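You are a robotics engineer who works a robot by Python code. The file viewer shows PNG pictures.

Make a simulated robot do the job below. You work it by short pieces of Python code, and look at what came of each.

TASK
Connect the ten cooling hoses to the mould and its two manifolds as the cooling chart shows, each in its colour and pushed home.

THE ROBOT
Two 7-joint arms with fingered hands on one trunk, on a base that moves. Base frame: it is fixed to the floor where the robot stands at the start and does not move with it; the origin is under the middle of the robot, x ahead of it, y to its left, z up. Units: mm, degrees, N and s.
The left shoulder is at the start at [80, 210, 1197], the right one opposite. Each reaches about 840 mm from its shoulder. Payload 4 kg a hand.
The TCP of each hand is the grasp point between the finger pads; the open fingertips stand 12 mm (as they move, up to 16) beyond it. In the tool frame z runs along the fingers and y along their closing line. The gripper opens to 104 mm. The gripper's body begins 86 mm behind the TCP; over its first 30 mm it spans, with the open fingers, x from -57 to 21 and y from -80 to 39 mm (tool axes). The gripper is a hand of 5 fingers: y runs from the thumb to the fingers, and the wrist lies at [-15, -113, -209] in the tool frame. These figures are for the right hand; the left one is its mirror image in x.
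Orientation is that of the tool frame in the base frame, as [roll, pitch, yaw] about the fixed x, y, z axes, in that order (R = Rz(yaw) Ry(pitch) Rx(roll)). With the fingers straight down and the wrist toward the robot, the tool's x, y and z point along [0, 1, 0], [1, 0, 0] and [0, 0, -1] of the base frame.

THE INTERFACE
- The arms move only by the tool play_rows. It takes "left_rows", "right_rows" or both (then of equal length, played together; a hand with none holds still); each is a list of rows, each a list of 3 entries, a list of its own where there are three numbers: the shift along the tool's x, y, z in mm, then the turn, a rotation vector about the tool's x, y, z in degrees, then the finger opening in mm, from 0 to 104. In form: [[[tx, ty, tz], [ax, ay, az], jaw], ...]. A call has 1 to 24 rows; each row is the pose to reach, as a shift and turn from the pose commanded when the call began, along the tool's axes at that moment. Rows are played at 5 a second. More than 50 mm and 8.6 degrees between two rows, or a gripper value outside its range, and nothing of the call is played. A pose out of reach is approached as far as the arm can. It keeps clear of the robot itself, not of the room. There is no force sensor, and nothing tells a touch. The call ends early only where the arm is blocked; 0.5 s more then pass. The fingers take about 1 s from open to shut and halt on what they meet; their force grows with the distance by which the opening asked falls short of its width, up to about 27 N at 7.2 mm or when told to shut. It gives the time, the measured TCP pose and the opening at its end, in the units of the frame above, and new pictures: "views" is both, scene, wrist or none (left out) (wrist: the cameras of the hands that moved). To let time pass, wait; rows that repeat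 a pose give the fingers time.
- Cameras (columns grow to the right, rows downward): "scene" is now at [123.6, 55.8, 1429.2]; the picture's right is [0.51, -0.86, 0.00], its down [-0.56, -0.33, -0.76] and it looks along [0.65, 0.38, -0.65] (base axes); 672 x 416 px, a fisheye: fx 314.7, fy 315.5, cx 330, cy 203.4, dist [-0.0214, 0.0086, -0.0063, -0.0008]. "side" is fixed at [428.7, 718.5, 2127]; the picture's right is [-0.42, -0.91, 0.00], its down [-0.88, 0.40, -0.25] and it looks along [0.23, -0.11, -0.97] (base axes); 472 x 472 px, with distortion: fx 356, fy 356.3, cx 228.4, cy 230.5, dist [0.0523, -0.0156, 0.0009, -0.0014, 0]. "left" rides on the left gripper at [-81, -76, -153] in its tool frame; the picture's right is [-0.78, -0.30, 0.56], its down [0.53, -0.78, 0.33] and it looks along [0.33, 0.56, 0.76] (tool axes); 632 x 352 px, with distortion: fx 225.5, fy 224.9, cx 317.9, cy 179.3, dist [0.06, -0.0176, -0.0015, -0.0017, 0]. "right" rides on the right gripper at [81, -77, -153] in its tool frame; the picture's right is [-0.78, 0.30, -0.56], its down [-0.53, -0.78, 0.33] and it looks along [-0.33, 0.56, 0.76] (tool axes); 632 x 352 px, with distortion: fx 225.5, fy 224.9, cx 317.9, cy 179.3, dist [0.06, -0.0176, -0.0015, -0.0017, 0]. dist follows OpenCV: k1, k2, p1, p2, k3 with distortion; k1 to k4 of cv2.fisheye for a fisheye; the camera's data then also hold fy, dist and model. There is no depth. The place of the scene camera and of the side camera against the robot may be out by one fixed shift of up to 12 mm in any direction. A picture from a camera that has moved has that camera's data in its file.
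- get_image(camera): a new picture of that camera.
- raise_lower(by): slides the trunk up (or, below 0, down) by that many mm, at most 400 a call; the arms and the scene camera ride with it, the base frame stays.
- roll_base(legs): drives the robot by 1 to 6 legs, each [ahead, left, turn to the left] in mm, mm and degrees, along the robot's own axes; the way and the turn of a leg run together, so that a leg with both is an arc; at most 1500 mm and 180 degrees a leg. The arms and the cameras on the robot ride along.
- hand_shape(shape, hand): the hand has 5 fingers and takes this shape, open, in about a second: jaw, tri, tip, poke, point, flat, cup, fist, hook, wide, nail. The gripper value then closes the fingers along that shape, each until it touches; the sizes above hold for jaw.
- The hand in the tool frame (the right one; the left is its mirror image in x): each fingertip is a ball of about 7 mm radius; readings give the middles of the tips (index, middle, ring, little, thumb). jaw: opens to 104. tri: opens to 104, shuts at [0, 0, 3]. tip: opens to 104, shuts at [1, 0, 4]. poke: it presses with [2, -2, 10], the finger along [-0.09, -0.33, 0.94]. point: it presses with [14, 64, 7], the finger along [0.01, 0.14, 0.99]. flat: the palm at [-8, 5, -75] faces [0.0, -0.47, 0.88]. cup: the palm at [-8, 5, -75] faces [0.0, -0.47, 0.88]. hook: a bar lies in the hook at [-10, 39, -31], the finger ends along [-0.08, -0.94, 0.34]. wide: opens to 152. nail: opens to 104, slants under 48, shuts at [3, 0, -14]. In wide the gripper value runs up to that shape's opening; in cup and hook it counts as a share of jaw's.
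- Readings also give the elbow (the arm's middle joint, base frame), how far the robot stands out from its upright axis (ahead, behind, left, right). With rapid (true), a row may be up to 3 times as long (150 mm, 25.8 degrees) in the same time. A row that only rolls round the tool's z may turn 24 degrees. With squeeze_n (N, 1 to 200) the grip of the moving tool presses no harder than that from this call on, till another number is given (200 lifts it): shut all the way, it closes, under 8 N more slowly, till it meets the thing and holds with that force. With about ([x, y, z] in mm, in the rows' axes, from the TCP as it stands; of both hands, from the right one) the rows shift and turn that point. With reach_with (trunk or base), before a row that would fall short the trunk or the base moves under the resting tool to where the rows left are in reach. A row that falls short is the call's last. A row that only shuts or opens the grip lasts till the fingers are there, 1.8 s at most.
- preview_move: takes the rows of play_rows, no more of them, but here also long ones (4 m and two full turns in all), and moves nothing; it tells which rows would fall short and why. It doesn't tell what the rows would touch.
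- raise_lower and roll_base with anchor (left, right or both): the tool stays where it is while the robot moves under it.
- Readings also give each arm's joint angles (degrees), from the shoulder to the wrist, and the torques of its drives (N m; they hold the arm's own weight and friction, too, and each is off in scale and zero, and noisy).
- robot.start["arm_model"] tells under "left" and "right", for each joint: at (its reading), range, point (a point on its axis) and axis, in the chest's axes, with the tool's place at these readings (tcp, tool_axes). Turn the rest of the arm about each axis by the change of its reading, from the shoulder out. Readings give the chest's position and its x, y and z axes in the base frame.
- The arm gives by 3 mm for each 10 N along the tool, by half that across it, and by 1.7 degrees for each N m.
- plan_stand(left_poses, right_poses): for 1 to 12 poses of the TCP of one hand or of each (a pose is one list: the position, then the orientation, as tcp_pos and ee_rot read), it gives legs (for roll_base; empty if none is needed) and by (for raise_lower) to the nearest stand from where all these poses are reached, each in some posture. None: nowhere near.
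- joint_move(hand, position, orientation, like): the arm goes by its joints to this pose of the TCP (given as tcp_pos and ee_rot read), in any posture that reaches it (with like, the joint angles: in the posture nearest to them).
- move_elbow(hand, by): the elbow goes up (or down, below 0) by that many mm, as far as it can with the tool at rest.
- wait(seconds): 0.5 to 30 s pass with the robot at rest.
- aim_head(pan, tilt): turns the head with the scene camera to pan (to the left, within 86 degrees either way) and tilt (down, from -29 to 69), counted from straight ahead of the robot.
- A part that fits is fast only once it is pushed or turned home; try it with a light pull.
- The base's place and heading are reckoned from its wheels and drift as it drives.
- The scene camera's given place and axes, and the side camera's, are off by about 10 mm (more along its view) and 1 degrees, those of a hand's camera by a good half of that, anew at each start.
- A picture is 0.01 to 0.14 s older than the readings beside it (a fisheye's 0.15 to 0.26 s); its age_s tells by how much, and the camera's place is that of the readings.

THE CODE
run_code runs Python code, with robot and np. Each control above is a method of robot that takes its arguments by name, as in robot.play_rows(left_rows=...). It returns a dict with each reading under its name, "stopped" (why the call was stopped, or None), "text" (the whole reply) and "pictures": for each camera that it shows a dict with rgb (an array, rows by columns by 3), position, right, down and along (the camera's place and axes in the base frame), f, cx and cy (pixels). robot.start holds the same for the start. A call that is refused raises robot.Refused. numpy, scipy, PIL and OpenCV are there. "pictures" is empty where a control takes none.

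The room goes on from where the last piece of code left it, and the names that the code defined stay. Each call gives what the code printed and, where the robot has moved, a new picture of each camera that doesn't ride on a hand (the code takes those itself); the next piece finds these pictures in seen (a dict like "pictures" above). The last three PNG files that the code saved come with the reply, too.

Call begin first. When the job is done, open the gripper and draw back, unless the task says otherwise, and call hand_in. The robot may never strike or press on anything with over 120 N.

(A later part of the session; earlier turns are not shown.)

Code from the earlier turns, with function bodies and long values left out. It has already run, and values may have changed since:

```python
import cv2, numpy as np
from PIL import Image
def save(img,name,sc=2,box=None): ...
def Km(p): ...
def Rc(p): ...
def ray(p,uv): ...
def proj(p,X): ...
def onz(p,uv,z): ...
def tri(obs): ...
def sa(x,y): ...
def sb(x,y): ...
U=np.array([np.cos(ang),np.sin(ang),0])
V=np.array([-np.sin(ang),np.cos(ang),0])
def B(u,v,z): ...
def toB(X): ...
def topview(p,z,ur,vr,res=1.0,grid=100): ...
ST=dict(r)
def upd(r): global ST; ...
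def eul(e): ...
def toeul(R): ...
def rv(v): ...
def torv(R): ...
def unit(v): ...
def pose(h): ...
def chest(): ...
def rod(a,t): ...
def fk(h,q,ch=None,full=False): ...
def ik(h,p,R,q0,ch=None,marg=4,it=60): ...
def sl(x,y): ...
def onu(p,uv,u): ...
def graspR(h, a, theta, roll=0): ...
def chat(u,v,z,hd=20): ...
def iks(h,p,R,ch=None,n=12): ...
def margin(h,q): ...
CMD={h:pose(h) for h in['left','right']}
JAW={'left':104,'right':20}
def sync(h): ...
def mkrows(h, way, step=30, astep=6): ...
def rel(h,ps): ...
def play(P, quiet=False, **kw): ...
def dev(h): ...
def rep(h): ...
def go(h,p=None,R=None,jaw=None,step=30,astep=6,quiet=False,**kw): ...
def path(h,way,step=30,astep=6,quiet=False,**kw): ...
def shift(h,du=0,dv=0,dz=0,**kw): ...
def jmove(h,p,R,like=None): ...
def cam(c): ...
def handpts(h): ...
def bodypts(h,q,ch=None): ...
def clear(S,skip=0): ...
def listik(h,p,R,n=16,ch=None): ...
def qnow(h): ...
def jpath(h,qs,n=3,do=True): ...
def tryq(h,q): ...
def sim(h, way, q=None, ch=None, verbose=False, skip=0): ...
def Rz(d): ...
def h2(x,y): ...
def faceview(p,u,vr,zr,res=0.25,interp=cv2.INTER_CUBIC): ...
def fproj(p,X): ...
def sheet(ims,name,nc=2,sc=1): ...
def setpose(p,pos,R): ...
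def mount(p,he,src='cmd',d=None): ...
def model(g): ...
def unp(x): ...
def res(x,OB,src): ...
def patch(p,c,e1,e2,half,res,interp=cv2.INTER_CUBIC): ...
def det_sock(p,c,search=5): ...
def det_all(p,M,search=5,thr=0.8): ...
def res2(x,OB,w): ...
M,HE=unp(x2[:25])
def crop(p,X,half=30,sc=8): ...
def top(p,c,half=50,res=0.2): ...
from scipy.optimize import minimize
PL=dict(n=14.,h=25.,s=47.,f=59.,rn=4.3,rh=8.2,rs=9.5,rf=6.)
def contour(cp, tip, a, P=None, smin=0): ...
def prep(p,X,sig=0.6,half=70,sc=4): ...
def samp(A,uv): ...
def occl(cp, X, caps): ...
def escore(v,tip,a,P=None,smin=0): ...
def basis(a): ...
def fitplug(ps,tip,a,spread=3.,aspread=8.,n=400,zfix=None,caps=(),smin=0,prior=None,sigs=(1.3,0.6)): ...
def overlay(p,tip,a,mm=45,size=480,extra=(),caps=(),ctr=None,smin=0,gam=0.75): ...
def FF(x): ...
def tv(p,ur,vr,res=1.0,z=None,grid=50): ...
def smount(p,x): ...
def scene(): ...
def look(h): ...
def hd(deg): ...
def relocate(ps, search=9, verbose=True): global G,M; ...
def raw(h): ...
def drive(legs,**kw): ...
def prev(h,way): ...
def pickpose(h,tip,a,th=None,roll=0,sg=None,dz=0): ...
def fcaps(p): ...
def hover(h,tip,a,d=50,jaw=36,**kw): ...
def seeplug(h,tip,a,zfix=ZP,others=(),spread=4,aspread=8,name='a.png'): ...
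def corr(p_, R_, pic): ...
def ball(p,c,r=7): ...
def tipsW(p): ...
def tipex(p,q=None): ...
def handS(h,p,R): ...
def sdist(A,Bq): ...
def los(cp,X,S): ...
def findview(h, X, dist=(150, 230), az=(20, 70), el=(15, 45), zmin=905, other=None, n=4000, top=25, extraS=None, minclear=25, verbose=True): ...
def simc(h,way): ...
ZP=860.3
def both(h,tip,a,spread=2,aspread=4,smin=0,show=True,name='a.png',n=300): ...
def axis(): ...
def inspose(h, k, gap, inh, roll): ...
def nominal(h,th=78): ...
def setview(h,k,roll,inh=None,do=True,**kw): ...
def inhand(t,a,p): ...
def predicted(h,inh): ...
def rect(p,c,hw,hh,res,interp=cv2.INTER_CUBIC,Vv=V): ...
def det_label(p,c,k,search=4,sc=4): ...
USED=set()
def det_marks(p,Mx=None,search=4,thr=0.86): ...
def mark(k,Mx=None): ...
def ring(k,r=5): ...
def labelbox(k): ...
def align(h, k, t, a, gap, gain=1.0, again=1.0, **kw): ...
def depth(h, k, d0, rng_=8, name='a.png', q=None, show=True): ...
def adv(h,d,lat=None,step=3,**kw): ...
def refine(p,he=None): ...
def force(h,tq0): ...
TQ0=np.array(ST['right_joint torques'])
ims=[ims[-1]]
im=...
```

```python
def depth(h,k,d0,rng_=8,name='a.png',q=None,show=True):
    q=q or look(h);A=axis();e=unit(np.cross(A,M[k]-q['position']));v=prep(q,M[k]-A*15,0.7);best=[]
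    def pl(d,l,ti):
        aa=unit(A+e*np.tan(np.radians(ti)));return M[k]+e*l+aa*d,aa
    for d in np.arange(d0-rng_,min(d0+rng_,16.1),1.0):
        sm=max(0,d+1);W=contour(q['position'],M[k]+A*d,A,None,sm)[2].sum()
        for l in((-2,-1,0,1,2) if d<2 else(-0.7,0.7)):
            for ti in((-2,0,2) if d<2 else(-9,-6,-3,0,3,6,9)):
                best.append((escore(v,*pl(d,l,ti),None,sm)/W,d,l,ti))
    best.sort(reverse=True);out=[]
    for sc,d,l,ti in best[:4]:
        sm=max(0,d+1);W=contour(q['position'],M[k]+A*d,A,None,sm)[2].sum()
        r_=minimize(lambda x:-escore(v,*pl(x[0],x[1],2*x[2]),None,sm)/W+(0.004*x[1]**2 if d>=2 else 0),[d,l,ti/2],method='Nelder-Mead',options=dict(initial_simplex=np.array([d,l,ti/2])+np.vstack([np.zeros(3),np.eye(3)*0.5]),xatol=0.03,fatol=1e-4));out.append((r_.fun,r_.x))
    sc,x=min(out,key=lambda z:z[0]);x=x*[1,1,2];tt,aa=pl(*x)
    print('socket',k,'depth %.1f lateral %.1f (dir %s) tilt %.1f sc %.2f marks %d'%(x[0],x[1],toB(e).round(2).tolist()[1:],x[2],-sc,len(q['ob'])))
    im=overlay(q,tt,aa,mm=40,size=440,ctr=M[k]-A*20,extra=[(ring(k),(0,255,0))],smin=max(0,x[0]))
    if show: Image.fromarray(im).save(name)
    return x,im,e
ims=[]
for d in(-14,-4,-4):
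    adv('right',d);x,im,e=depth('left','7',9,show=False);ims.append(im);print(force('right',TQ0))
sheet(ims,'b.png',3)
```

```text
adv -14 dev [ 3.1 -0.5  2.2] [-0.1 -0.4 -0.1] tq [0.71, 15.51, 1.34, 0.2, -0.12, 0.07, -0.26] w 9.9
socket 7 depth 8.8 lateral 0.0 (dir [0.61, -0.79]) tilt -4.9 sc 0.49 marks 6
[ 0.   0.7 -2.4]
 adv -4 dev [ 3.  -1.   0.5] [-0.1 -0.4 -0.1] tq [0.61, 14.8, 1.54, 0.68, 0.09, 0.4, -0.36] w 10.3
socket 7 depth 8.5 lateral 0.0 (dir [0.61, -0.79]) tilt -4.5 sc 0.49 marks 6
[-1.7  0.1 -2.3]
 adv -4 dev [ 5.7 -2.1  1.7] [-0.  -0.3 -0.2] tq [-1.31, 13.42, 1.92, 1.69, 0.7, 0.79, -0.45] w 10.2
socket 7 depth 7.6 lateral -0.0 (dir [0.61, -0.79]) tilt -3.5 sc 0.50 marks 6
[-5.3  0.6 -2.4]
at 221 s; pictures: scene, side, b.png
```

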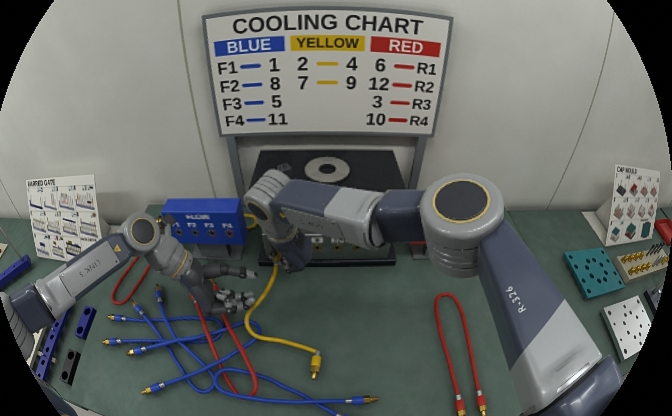

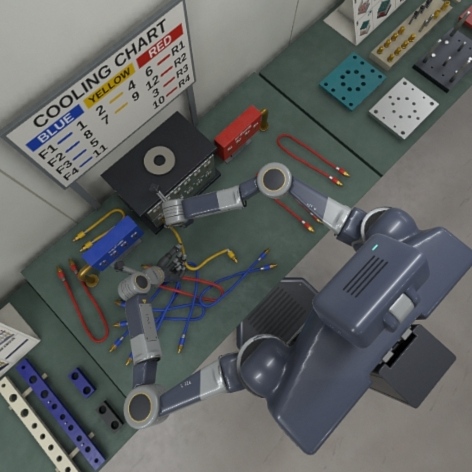

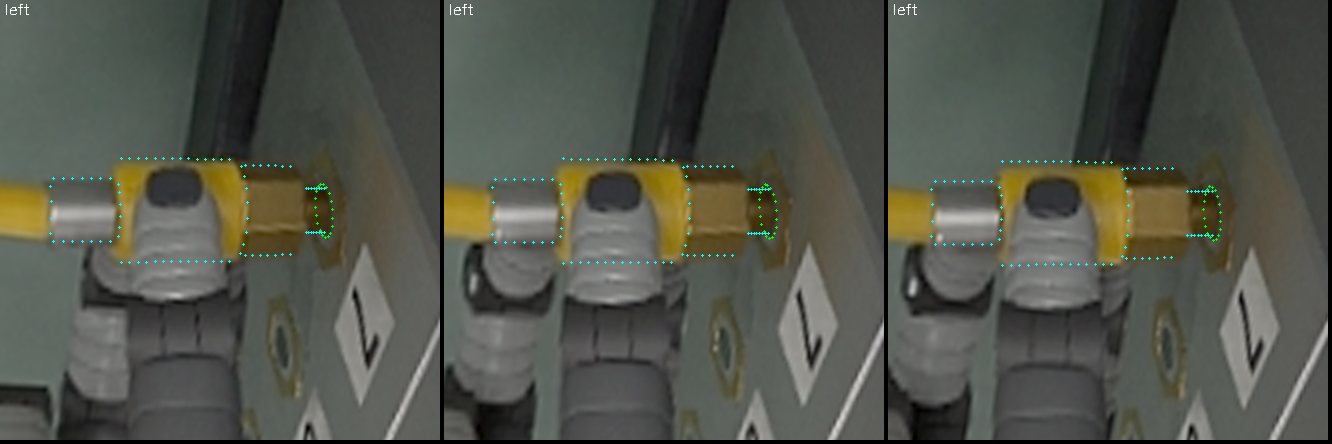

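```python
ims=[]
adv('right',6,-e*2.0);x,im,e=depth('left','7',8,show=False);ims.append(im);print(force('right',TQ0))
for d in(6,5,4,3,3,3):
    adv('right',d,e*(np.clip(x[2],-5,5)*0.5-0.2*d));x,im,e=depth('left','7',11,show=False);ims.append(im);F=force('right',TQ0);print(F)
    if x[0]>12.5 or F[0]>26: break
sheet(ims,'b.png',4)
```

```text
adv 6 dev [-1.3 -0.4 -0.4] [-0.3 -0.1  0.2] tq [1.52, 16.99, 1.78, -1.9, -0.87, -0.49, -0.2] w 8.9
socket 7 depth 7.8 lateral 0.1 (dir [0.62, -0.79]) tilt -3.9 sc 0.51 marks 6
[ 4.   1.  -1.2]
 adv 6 dev [-7.2  1.2 -0.9] [-0.3  0.6  0.4] tq [3.91, 21.4, 1.46, -3.96, -1.88, -1.52, -0.01] w 7.5
socket 7 depth 9.0 lateral 0.2 (dir [0.62, -0.78]) tilt -6.0 sc 0.54 marks 7
[10.1  1.   2.2]
 adv 5 dev [-1.2 -2.3  3.8] [-0.1 -0.1  0. ] tq [-0.21, 13.92, 1.34, -0.89, -0.26, -1.2, -0.26] w 3.3
socket 7 depth 9.4 lateral 0.2 (dir [0.62, -0.79]) tilt -5.8 sc 0.57 marks 5
[ 5.7  5.2 -8.3]
 adv 4 dev [-0.5 -1.5  2.1] [-0.2 -0.   0.2] tq [0.19, 15.12, 1.45, -0.35, -0.28, -0.68, -0.2] w 0.5
socket 7 depth 9.1 lateral 0.0 (dir [0.62, -0.79]) tilt -5.4 sc 0.58 marks 4
[ 3.3  3.2 -4.8]
 adv 3 dev [-1.5  0.4  0.6] [-0.1  0.2  0.2] tq [2.25, 18.44, 1.42, -1.73, -1.03, -0.6, -0.16] w 0.0
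socket 7 depth 9.2 lateral -0.0 (dir [0.62, -0.79]) tilt -4.5 sc 0.58 marks 4
[4.5 0.3 0.5]
 adv 3 dev [-5.4  1.6 -1.7] [-0.3  0.5  0.4] tq [3.74, 21.52, 1.26, -4.18, -2.18, -1.32, -0.03] w 0.0
socket 7 depth 9.1 lateral -0.2 (dir [0.62, -0.79]) tilt -4.1 sc 0.58 marks 3
[ 9.8 -0.3  3.3]
 adv 3 dev [-6.9  2.1 -2.1] [-0.1  0.7  0.4] tq [5.8, 23.5, 0.59, -5.19, -3.04, -1.63, 0.15] w 0.0
socket 7 depth 9.1 lateral -0.3 (dir [0.61, -0.79]) tilt -3.9 sc 0.57 marks 3
[13.2 -2.   4.8]
at 227 s; pictures: scene, side, b.png
```

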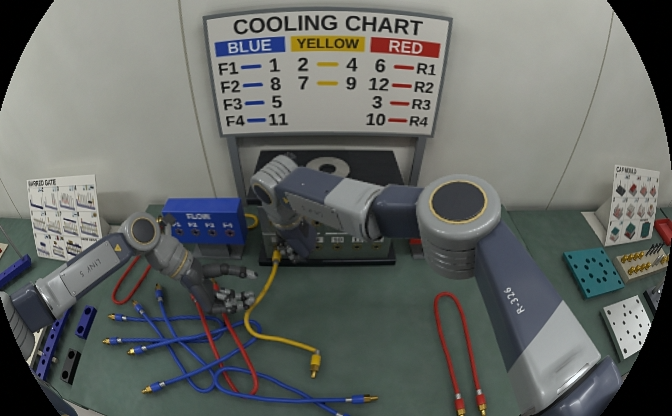

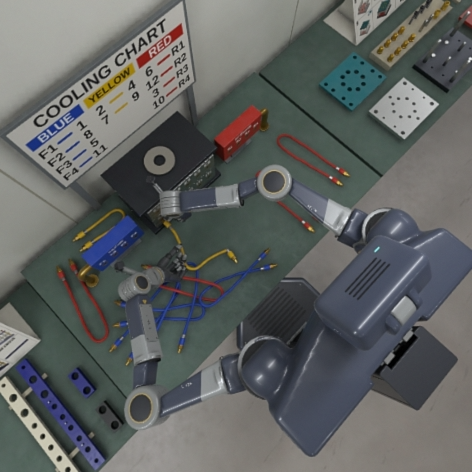

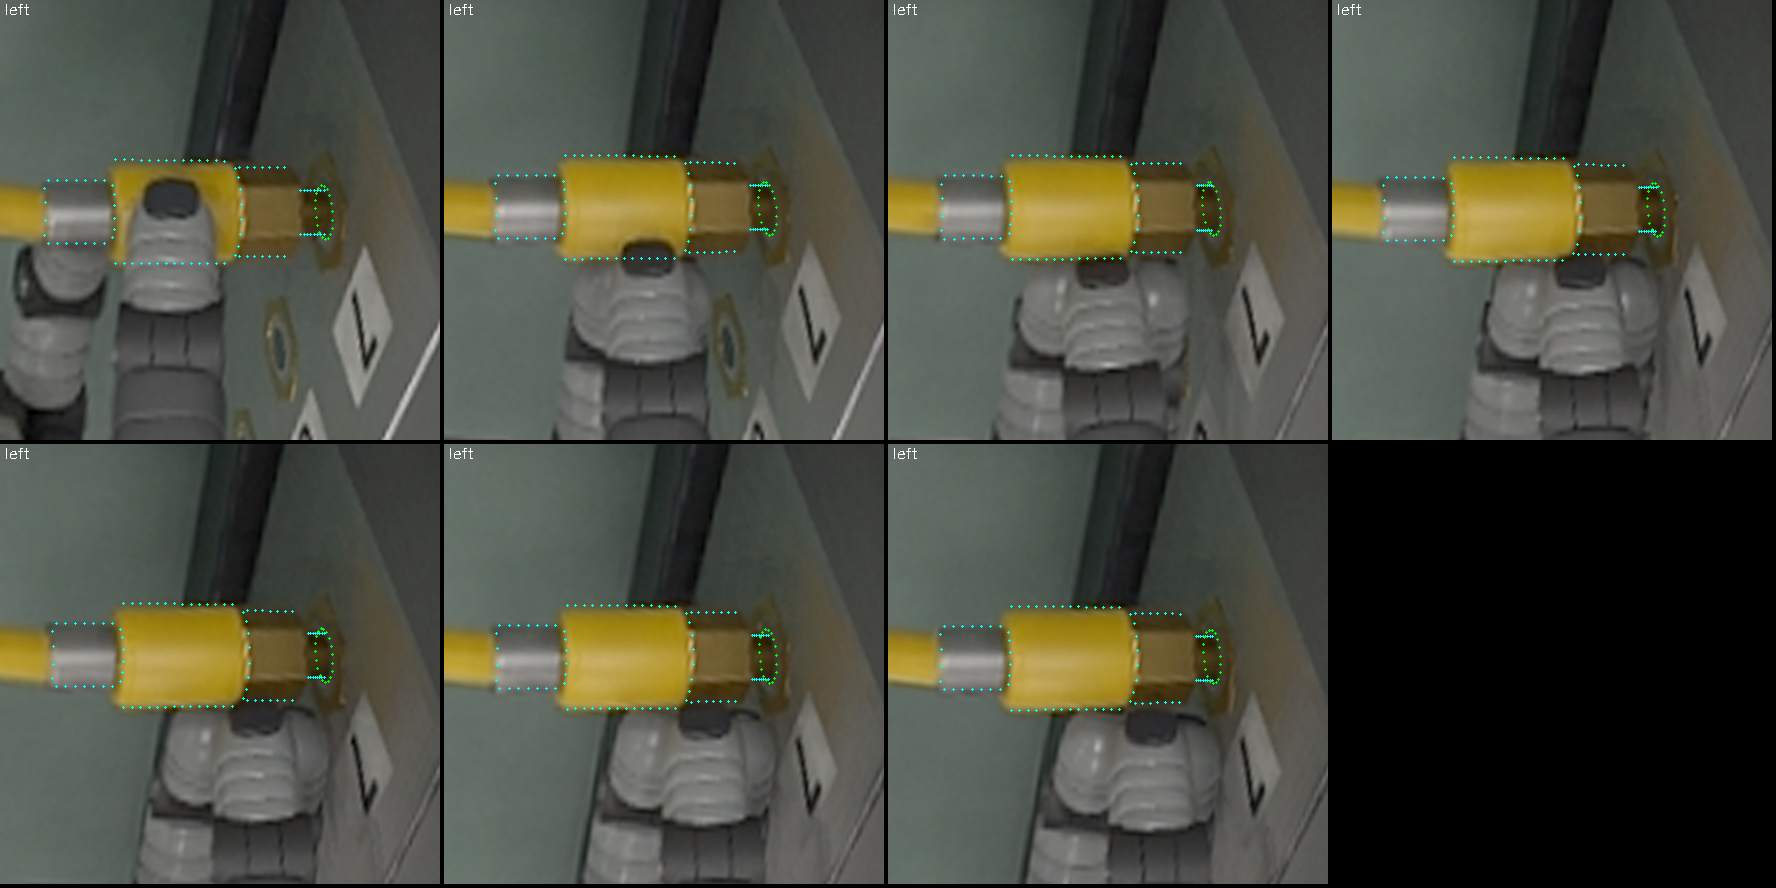

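```python
adv('right',-22,step=6)
go('right',jaw=24,quiet=True)
way=[(CMD['right'][0]+B(-20,-40,50),None,None),(B(990,300,1030),graspR('right',U,60,33),None)];print(simc('right',way));path('right',way)
def shape(h,sh,jaw):
    upd(robot.hand_shape(shape=sh,hand=h));JAW[h]=100;go(h,jaw=jaw,quiet=True);SH[h]=sh
SH={'left':'tri','right':'tri'}
shape('right','tip',28)
def pinch(h,c,a,th,roll,beyond=1.5):
    # tool pose with the tip centres 'beyond' mm past the axis point c
    R=graspR(h,a,th,roll);dn=unit(R[:,2]-a*(a@R[:,2]))
    return c+dn*beyond-R@np.array([0,-0.5,3.5]),R
A=axis();pp,R=pinch('right',M['7']+A*(9-62)+B(0,1.5,-2.5),A,60,33)
dn=unit(R[:,2]-A*(A@R[:,2]))
way=[(pp-dn*30,R,None)];print(simc('right',way+[(pp,R,None),(pp+A*25,R,None)]));path('right',way)
t,a,p,q,ims=both('right',M['7']+A*9,unit(A+B(0,-0.04,0.06)),spread=1,aspread=4,smin=10);print(toB(t-M['7']),p['d'],q['d'])
```

```text
adv -22 dev [ 2.6 -2.   0.8] [-0.2 -0.3  0. ] tq [1.08, 16.12, 1.92, -0.84, -0.29, 0.18, -0.31] w 0.0
{'clear': (16.7, 'mtop', 11), 'err': 0.1, 'marg': 14, 'q': [14, 110, -111, 96, -97, 71, 11], 'arm': 93}
right at [ 988.6  298.1 1031.7] dev [-1.4 -1.9  1.7] [-0.1 -0.1 -0.2] w 25.5 q [  15  110 -109   97  -98   73   11] elb [ 817.   26. 1351.]
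{'clear': (17.6, 'mtop', 15), 'err': 0.0, 'marg': 19, 'q': [-17, 87, -116, 48, -101, 67, 1], 'arm': 21}
right at [1042.6  425.7  941.4] dev [ 0.7 -1.2  1.3] [-0.2  0.1  0.1] w 26.7 q [ -12   92 -115   62 -102   70    7] elb [ 846.  158. 1266.]
tip [1105.7  442.7  916.9] head -1.9 pitch 3.0 sc 52 | in hand c [ 6.4 -1.7 41.9] theta 63.5 yaw -0.1 w 26.7 t 236.3
[ 9.1 -0.1  0.6] [ 1.1 -2.1  1.8 -0.1 -0.1  0.1] [-2.1 -1.8  1.3 -0.  -0.  -0. ]
at 236 s; pictures: scene, side, a.png
```

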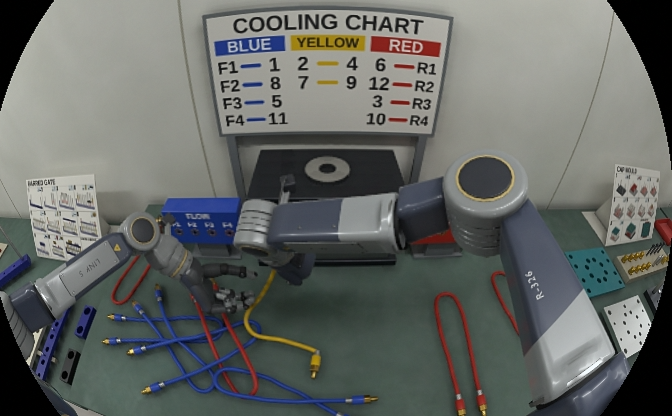

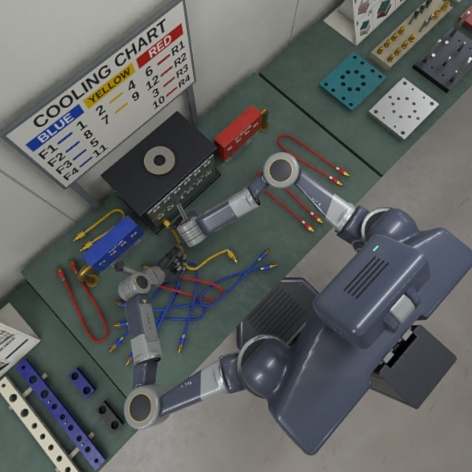

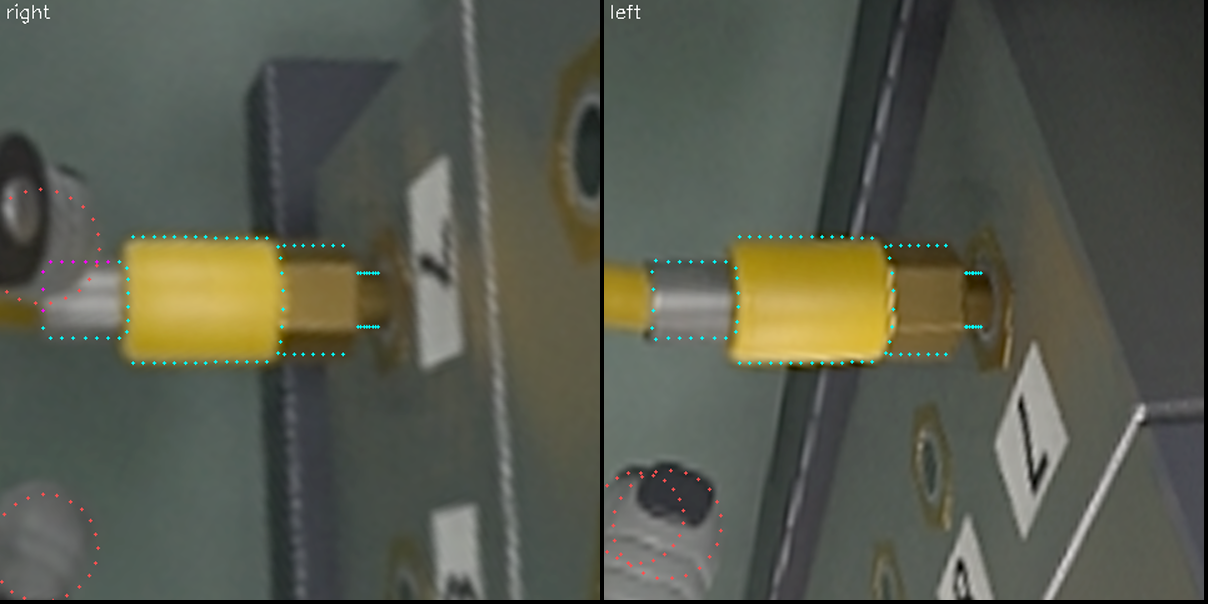

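```python
pp,R=corr(*pinch('right',t-a*57,A,60,33,beyond=1.5),p)
go('right',pp,R,step=10,quiet=True)
go('right',jaw=0,squeeze_n=14);TQ0=np.array(ST['right_joint torques'])
def state(h,k,t,a):
    d=(t-M[k])@axis();t,a,p,q,ims=both(h,t,a,spread=1.2,aspread=3,smin=max(0,d+2),show=False,n=150)
    print('   rel',toB(t-M[k]),'F',force(h,TQ0),'dev',dev(h)[0]);return t,a,ims
t,a,i0=state('right','7',t,a)
lat=(M['7']+A*((t-M['7'])@A-54))-(t-a*54);lat-=A*(lat@A);print(toB(lat))
adv('right',6,lat);t,a,i1=state('right','7',t,a)
sheet(i0+i1,'a.png',4,0.95)
```

```text
right at [1047.7  443.9  914. ] dev [ 1.  -1.7  0.9] [-0.   0.2 -0.1] w 7.5 q [ -16   88 -116   54 -103   68    6] elb [ 839.  179. 1240.]
tip [1106.1  442.6  916.9] head -2.9 pitch 1.0 sc 46 | in hand c [19.8 -3.2 10.8] theta 62.2 yaw 1.3 w 7.5 t 238.9
   rel [ 9.4 -0.2  0.5] F [0. 0. 0.] dev [ 1.  -1.7  0.9]
[-0.  -2.3  0.5]
 adv 6 dev [-2.1  0.   1.3] [-0.   0.3  0.1] tq [2.33, 17.8, 2.55, -2.66, -1.63, -0.1, -0.21] w 6.1
tip [1105.9  442.4  916.9] head -3.8 pitch 0.7 sc 48 | in hand c [17.6 -3.1  9.4] theta 62.6 yaw 2.4 w 6.1 t 240.2
   rel [ 9.2 -0.4  0.5] F [ 1.1 -0.4 -0.2] dev [-2.1  0.   1.3]
at 240 s; pictures: scene, side, a.png
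```

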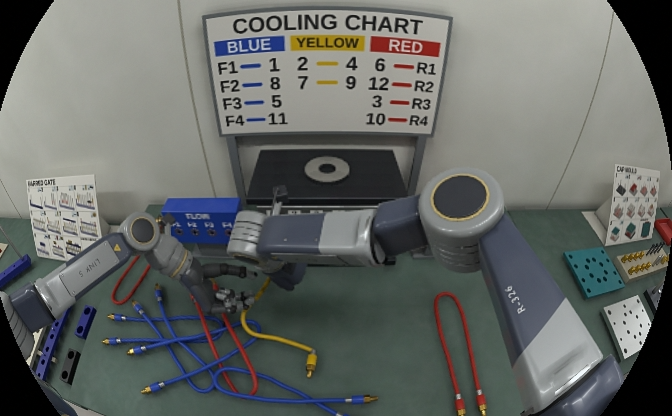

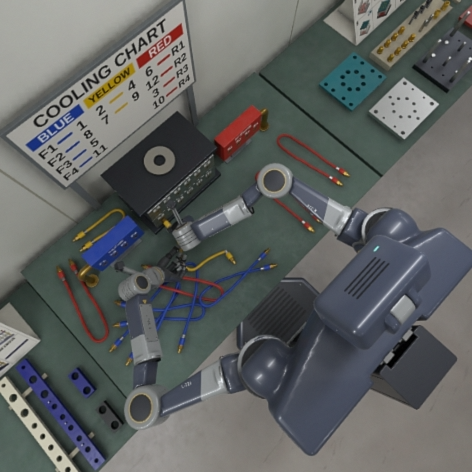

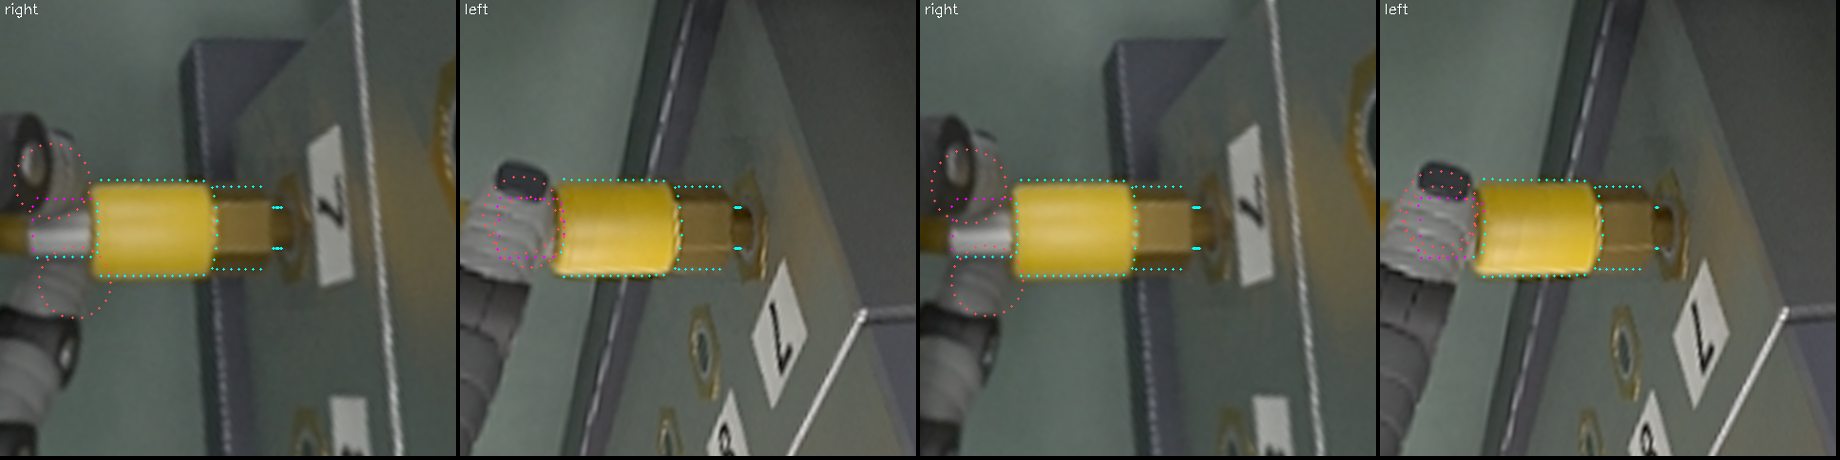

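```python
ims=[]
def latcorr(k,t,a,s_=54):
    c=t-a*s_;l=M[k]-c;A=axis();return l-A*(l@A)
for d in(0,5,5,4,4):
    adv('right',d,np.clip(latcorr('7',t,a)*0.8,-3,3));t,a,i1=state('right','7',t,a);ims+=i1
    w=ST['right_gripper_width']
    if (t-M['7'])@A>13 or w<2.5 or w>11 or force('right',TQ0)[0]>28: break
sheet(ims,'a.png',4,0.95)
```

```text
adv 0 dev [-2.6  0.6 -0.3] [0.  0.2 0.1] tq [2.98, 17.65, 1.91, -2.12, -1.58, 0.04, -0.11] w 6.1
tip [1105.8  442.5  917. ] head -2.2 pitch 1.4 sc 46 | in hand c [17.4 -3.7  9.6] theta 62.4 yaw 0.6 w 6.1 t 240.7
   rel [ 9.1 -0.3  0.6] F [ 1.1 -1.2 -1. ] dev [-2.6  0.6 -0.3]
 adv 5 dev [-5.4  0.7 -1.8] [-0.   0.6  0.3] tq [4.35, 18.72, 2.09, -4.46, -2.51, -0.26, -0.08] w 6.0
tip [1105.6  442.5  916.1] head -0.3 pitch 1.0 sc 48 | in hand c [15.8 -4.1  8.7] theta 61.4 yaw -0.8 w 6.0 t 241.8
   rel [ 8.9 -0.2 -0.3] F [ 6.5 -0.6 -1.3] dev [-5.4  0.7 -1.8]
 adv 5 dev [-8.1  0.9 -1.4] [0.1 0.8 0.1] tq [4.84, 20.96, 2.01, -5.95, -3.44, -0.59, 0.0] w 5.8
tip [1106.   442.6  917. ] head 0.3 pitch 2.3 sc 48 | in hand c [13.9 -3.7  7.8] theta 62.2 yaw -2.2 w 5.8 t 242.9
   rel [ 9.4 -0.1  0.6] F [10.2 -0.1  0.7] dev [-8.1  0.9 -1.4]
 adv 4 dev [-10.    0.7  -3.6] [-0.1  1.1  0.1] tq [6.25, 23.9, 1.79, -7.04, -4.43, -1.13, 0.1] w 5.9
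tip [1107.2  442.6  916.8] head 0.2 pitch 1.8 sc 47 | in hand c [13.5 -3.2  6.9] theta 62.1 yaw -2.0 w 5.9 t 243.8
   rel [10.5 -0.2  0.4] F [14.8  0.6  2.4] dev [-10.    0.7  -3.6]
 adv 4 dev [-11.    1.5  -3. ] [-0.1  1.1  0.2] tq [5.86, 24.14, 1.89, -6.91, -4.51, -1.34, 0.11] w 5.9
tip [1110.2  444.7  916.2] head 3.6 pitch -0.0 sc 42 | in hand c [12.9 -2.2  6.5] theta 58.8 yaw -3.8 w 5.9 t 244.4
   rel [13.5  1.9 -0.2] F [15.   1.2  2.8] dev [-11.    1.5  -3. ]
at 244 s; pictures: scene, side, a.png
```

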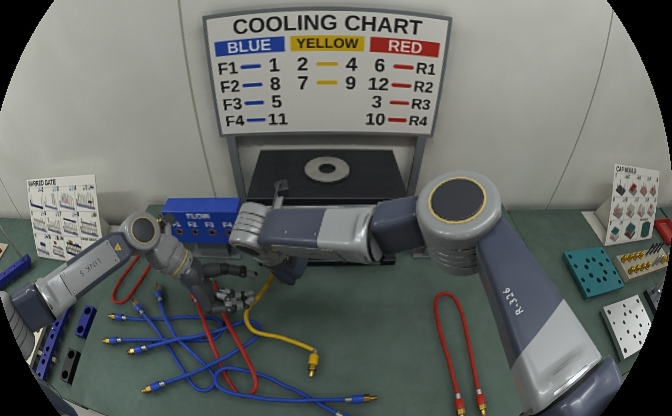

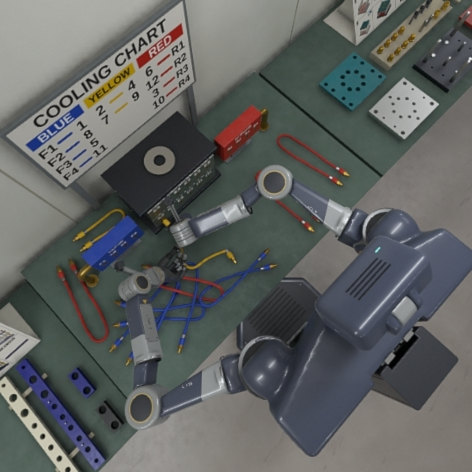

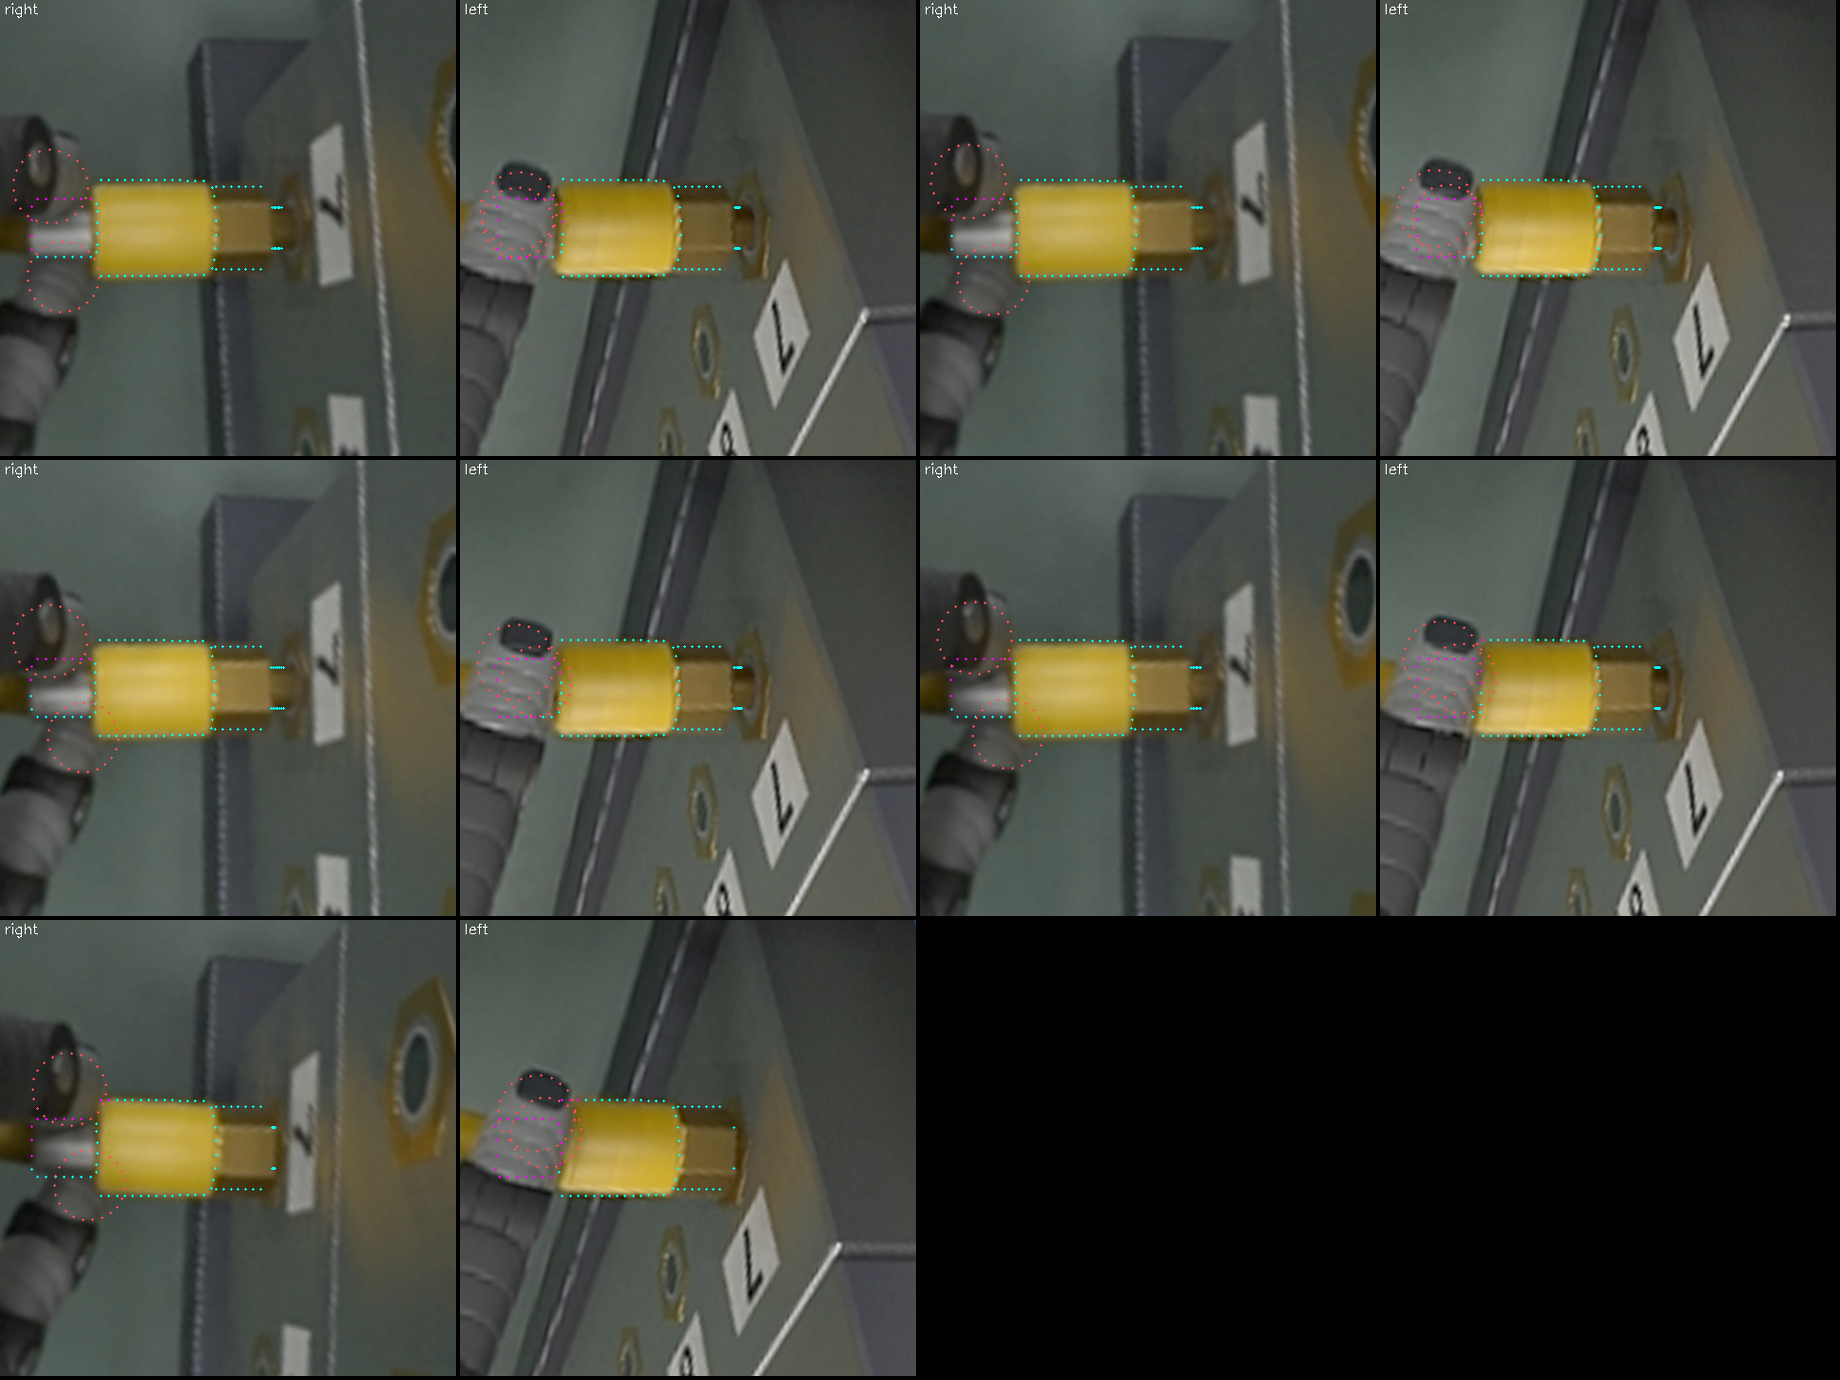

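```python
ims=[]
for d in(3,2,-17,-4,-4):
    adv('right',d);x,im,e=depth('left','7',13,rng_=5,show=False);ims.append(im);print(force('right',TQ0))
sheet(ims,'a.png',3)
```

```text
adv 3 dev [-13.7   1.5  -2.7] [-0.1  1.3  0.2] tq [6.37, 24.57, 1.73, -8.53, -5.09, -1.59, 0.12] w 5.9
socket 7 depth 13.9 lateral 0.2 (dir [0.62, -0.79]) tilt 2.4 sc 0.55 marks 9
[18.6  1.7  2.1]
 adv 2 dev [-15.5   1.7  -2.7] [-0.1  1.4 -0. ] tq [7.3, 25.95, 1.57, -9.86, -5.83, -2.02, 0.17] w 5.9
socket 7 depth 13.7 lateral 0.3 (dir [0.62, -0.79]) tilt 2.5 sc 0.55 marks 9
[22.7  2.4  2.3]
 adv -17 dev [-0.1 -0.1 -1.5] [ 0.2  0.3 -0.3] tq [2.92, 18.84, 2.0, -1.71, -1.66, 0.41, -0.14] w 5.6
socket 7 depth 14.6 lateral -0.6 (dir [0.61, -0.79]) tilt 0.0 sc 0.55 marks 8
[-1.1 -2.7  2.4]
 adv -4 dev [ 4.1  0.9 -0. ] [ 0.  -0.1 -0.3] tq [1.39, 17.31, 2.38, 0.23, -0.61, 0.76, -0.24] w 5.6
socket 7 depth 14.3 lateral -0.8 (dir [0.61, -0.79]) tilt 1.1 sc 0.55 marks 9
[-7.  -3.2  2.7]
 adv -4 dev [ 8.  -0.7 -0.3] [ 0.1 -0.2 -0.4] tq [-0.1, 15.67, 2.7, 1.93, 0.32, 1.13, -0.32] w 5.4
socket 7 depth 13.8 lateral -0.5 (dir [0.61, -0.79]) tilt 3.3 sc 0.56 marks 8
[-12.4  -3.9   3.1]
at 248 s; pictures: scene, side, a.png
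```

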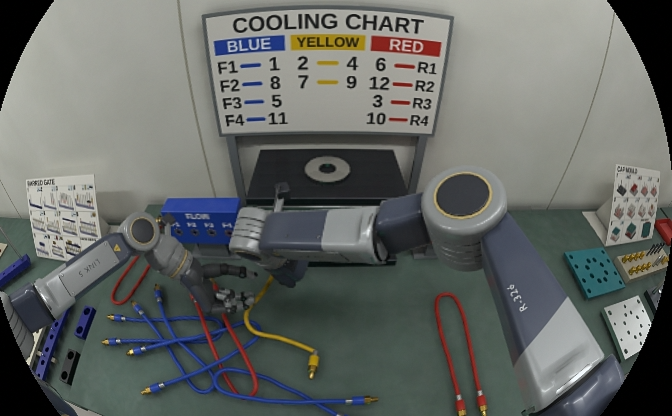

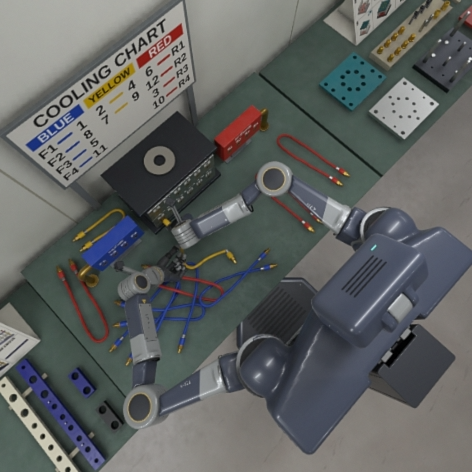

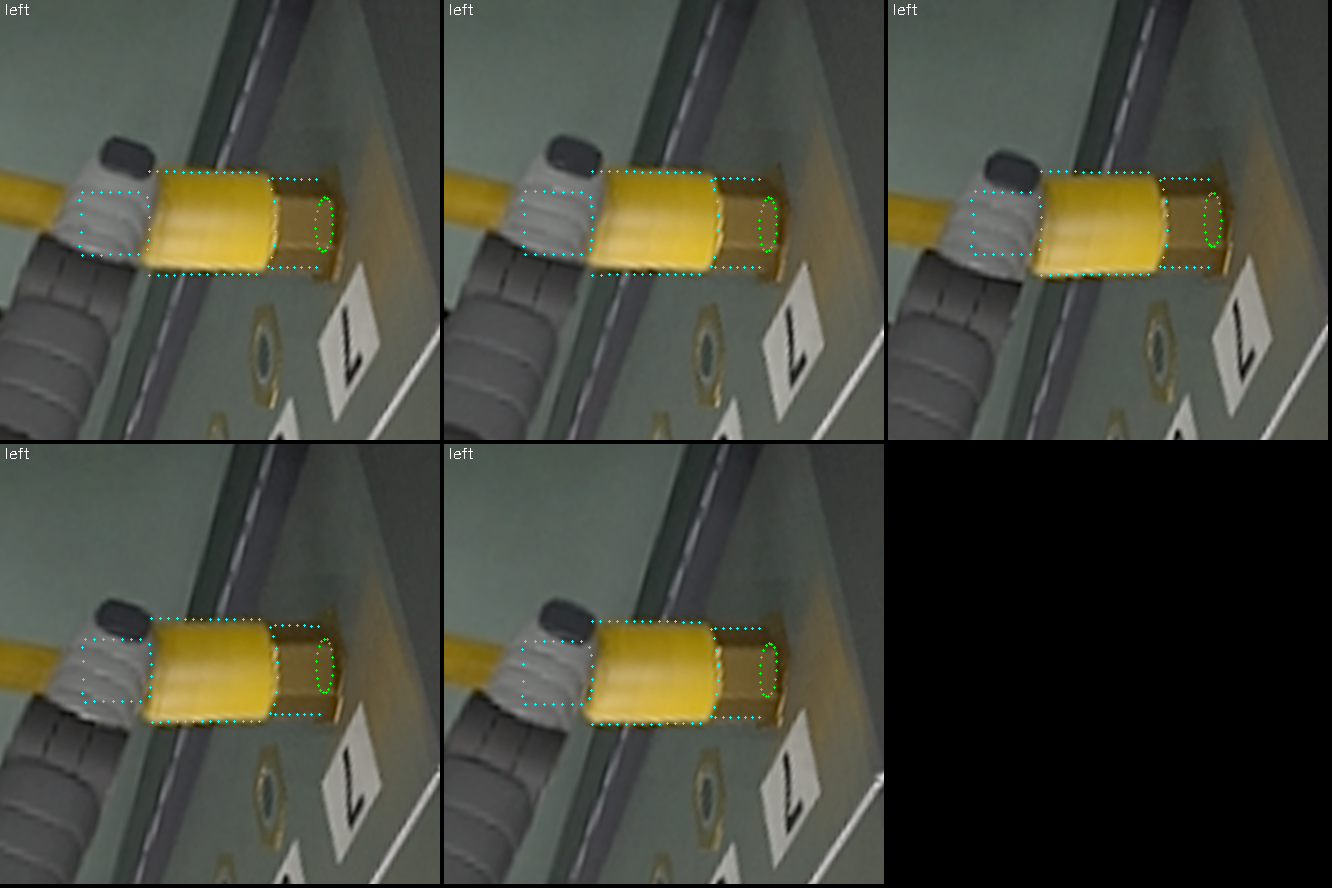

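```python
def dnv(h):
    A=axis();z=CMD[h][1][:,2];return unit(z-A*(A@z))
adv('right',8);go('right',jaw=26,quiet=True)
go('right',CMD['right'][0]-dnv('right')*40,step=15,quiet=True);USED.add('7')
x,im,e=depth('left','7',13,rng_=5,show=False)
PARK={'left':(B(900,640,1110),graspR('left',U,55,40)),'right':(B(900,20,1110),graspR('right',U,55,40))}
def park(h,up=60):
    way=[(CMD[h][0]+B(-20,0,up),None,None),(*PARK[h],None)];c=simc(h,way)
    if c['clear'][0]<10 or c['arm']<15: print('park?',c);raise RuntimeError('park path')
    path(h,way,step=40,astep=7)
park('right');park('left')
def plan(ur=(620,1150),vr=(-250,950),name='b.png',res=0.8):
    sc_=scene();Image.fromarray(tv(sc_,ur,vr,res)).save(name);return sc_
sc_=plan();Image.fromarray(im).save('a.png')
```

```text
adv 8 dev [-0.3  0.4 -0.6] [ 0.   0.1 -0.3] tq [2.73, 18.3, 2.45, -2.55, -1.57, 0.34, -0.2] w 5.4
socket 7 depth 13.6 lateral -0.3 (dir [0.62, -0.79]) tilt 1.6 sc 0.61 marks 8
right at [ 901.4   20.6 1110. ] dev [1.4 0.6 0. ] [ 0.2 -0.   0. ] w 26.2 q [ 89  96 -77 122 -95  77 -32] elb [ 528. -184. 1271.]
left at [ 898.3  641.2 1110.9] dev [-1.7  1.2  0.9] [-0.   0.1  0.3] w 39.8 q [ 93 102 -80 122 -91  70 -34] elb [ 517.  831. 1306.]
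at 258 s; pictures: scene, side, b.png, a.png
```

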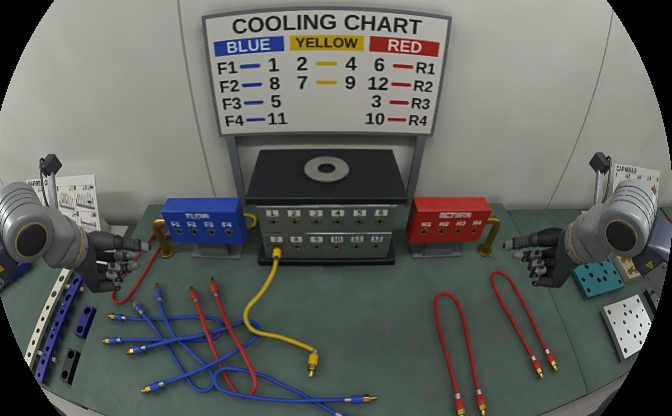

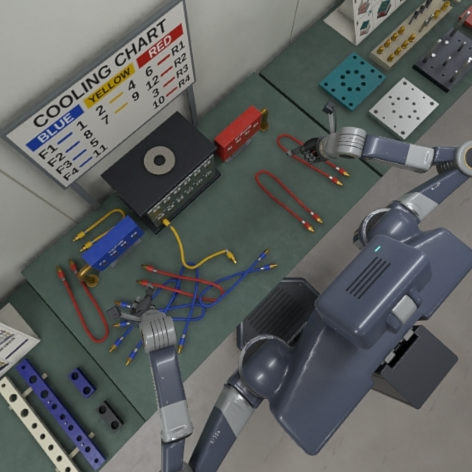

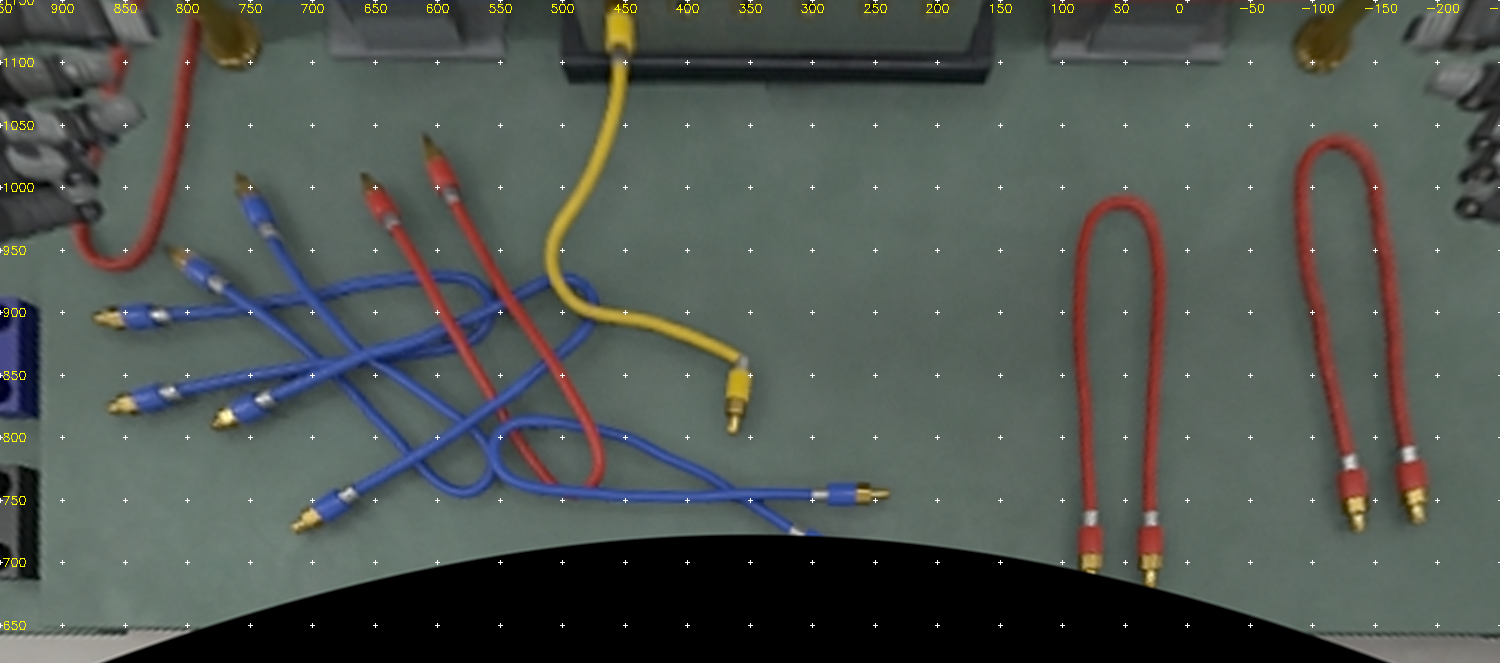

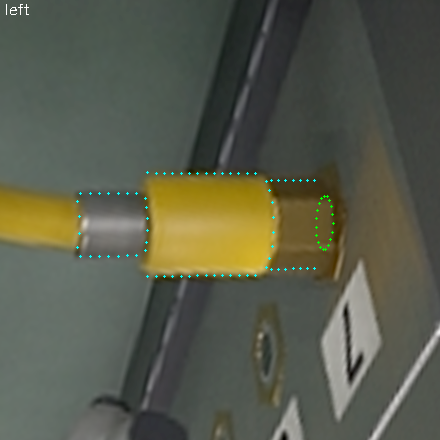

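```python
upd(robot.aim_head(pan=0,tilt=52))
TH=64;PROLL=0;SG=37.5
HEAD={'left':0.,'right':0.}
def heading(a): return float(np.degrees(np.arctan2(a@V,a@U)))
def wrap(h,d):
    lo=-235 if h=='right' else -125
    return (d-lo)%360+lo
def turnway(h,p1,h1,th=None,roll=0,z=None,h0=None,p0=None,jaw=None):
    th=TH if th is None else th;h0=HEAD[h] if h0 is None else h0;p0=CMD[h][0] if p0 is None else p0
    n=max(1,int(np.ceil(abs(h1-h0)/45)));return [(p0+(p1-p0)*i/n,graspR(h,hd(h0+(h1-h0)*i/n),th,roll*(i/n)),jaw) for i in range(1,n+1)]
def safe(h,way,cl=8,arm=15,err=30,do=True,**kw):
    c=simc(h,way)
    if c['clear'][0]<cl or c['arm']<arm or c['err']>err or not do: 
        print('check',c)
        if do: raise RuntimeError('path not safe')
        return c
    path(h,way,**{**dict(step=30,astep=6),**kw});return c
def tohover(h,tip,hdg,zt=985,jaw=36,do=True,h1=None,**kw):
    h1=wrap(h,hdg) if h1 is None else h1;a=hd(hdg);hp,R,j=hover(h,tip,a,jaw=jaw,**kw)
    way=turnway(h,np.r_[hp[:2],zt],h1,th=kw.get('th'),jaw=jaw)+[(hp,R,j)]
    c=safe(h,way,do=do)
    if do: HEAD[h]=h1
    return c
def contour(cp,tip,a,P=None,smin=0):
    P=P or PL;pts=[];nr=[];w=[];ss=[]
    mid=tip-a*30;d=cp-mid;dp=d-a*(d@a);dl=np.linalg.norm(dp);e1=dp/dl;e2=np.cross(a,e1);ct=(d@a)/dl
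    def side(s0,s1,r,wt,n):
        if s1<=max(s0,smin): return
        s_=np.linspace(max(s0,smin),s1,n)
        for sg in(1,-1):
            nn=e2*sg*np.sqrt(1-(r/dl)**2)+e1*r/dl
            pts.append(tip-s_[:,None]*a+r*nn);nr.append(np.tile(nn,(n,1)));w.append(np.full(n,wt*(1 if smin<=s0 else min(1,(s1-smin)/6))));ss.append(s_)
    def arc(s0,r,ang,wt,n,far=False):
        if s0<smin: return
        t=np.radians(np.linspace(-ang,ang,n))+(np.pi if far else 0);rad=np.cos(t)[:,None]*e1+np.sin(t)[:,None]*e2
        pts.append(tip-s0*a+r*rad);nr.append(np.tile(a,(n,1)));w.append(np.full(n,wt));ss.append(np.full(n,s0))
    back=max(0,-ct);fr=max(0,ct)
    side(3,max(5,P['n']-0.5-min(back*7,8)),P['rn'],1.6,8)
    side(P['n']+1,P['h']-1-min(back*4,6),P['rh'],0.7,7)
    side(P['h']+1,P['s']-1,P['rs'],1.,14)
    side(P['s']+1+min(fr*7,8),P['f']-1,P['rf'],0.3,7)
    arc(0,P['rn']-1,60,1.,4,far=ct>0)
    arc(P['h'],P['rs']-0.3,60,1.,8)
    arc(P['s'],P['rs'] if ct>0 else P['rf'],55,1.,6)
    arc(P['f'],P['rf']-0.3,50,0.3,4)
    return np.vstack(pts),np.vstack(nr),np.concatenate(w),np.concatenate(ss)
def fcaps(p):
    h=p['name'];tp,tR=p['true'];T=p['tips']
    L=[(T[4],T[4]+np.array([0,-8,-30]),8.5),(T[4]+np.array([0,-8,-30]),np.array([0,-35,-75]),13),(T[0],T[0]+np.array([0,14,-35]),7.5)]
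    if SH[h]=='tri': L.append((T[1],T[1]+np.array([0,14,-35]),7.5))
    return [(tp+tR@a,tp+tR@b,r) for a,b,r in L]
def tipsW(p): return p['true'][0]+p['tips'][[0,1,4] if SH[p['name']]=='tri' else [0,4]]@p['true'][1].T
def seeplug(h,tip,a,zfix=-1,others=(),spread=4,aspread=8,name='a.png',n=400):
    zfix=ZP if zfix==-1 else zfix
    p=look(h);ps=[p]+list(others);caps=fcaps(p)
    t,aa,sc=fitplug(ps,tip,a,spread,aspread,n=n,zfix=zfix,caps=caps)
    print('plug tip',toB(t),'heading %.1f pitch %.1f score %.1f marks %d'%(heading(aa),np.degrees(np.arcsin(aa[2])),sc,len(p['ob'])),p['d'])
    ims=[overlay(q,t,aa,size=352,caps=caps) for q in ps]+[p['rgb']]
    Image.fromarray(np.hstack(ims)).save(name)
    return t,aa,p
tohover('right',B(803,364,ZP),175)
tip,a,p1=seeplug('right',B(803,364,ZP),hd(175))
```

```text
right at [ 890.6   60.9 1094.1] dev [  51.7 -278.   185.7] [ -5.4 -20.7 158.6] w 34.9 q [ 50 101 -83 116 -99 115   9] elb [ 723. -123. 1297.]
plug tip [803.  364.  860.3] heading 175.0 pitch 0.0 score -0.0 marks 8 [ 144.2 -244.8  185.7    1.9  -21.1  158.5]
at 262 s; pictures: scene, side, a.png
```

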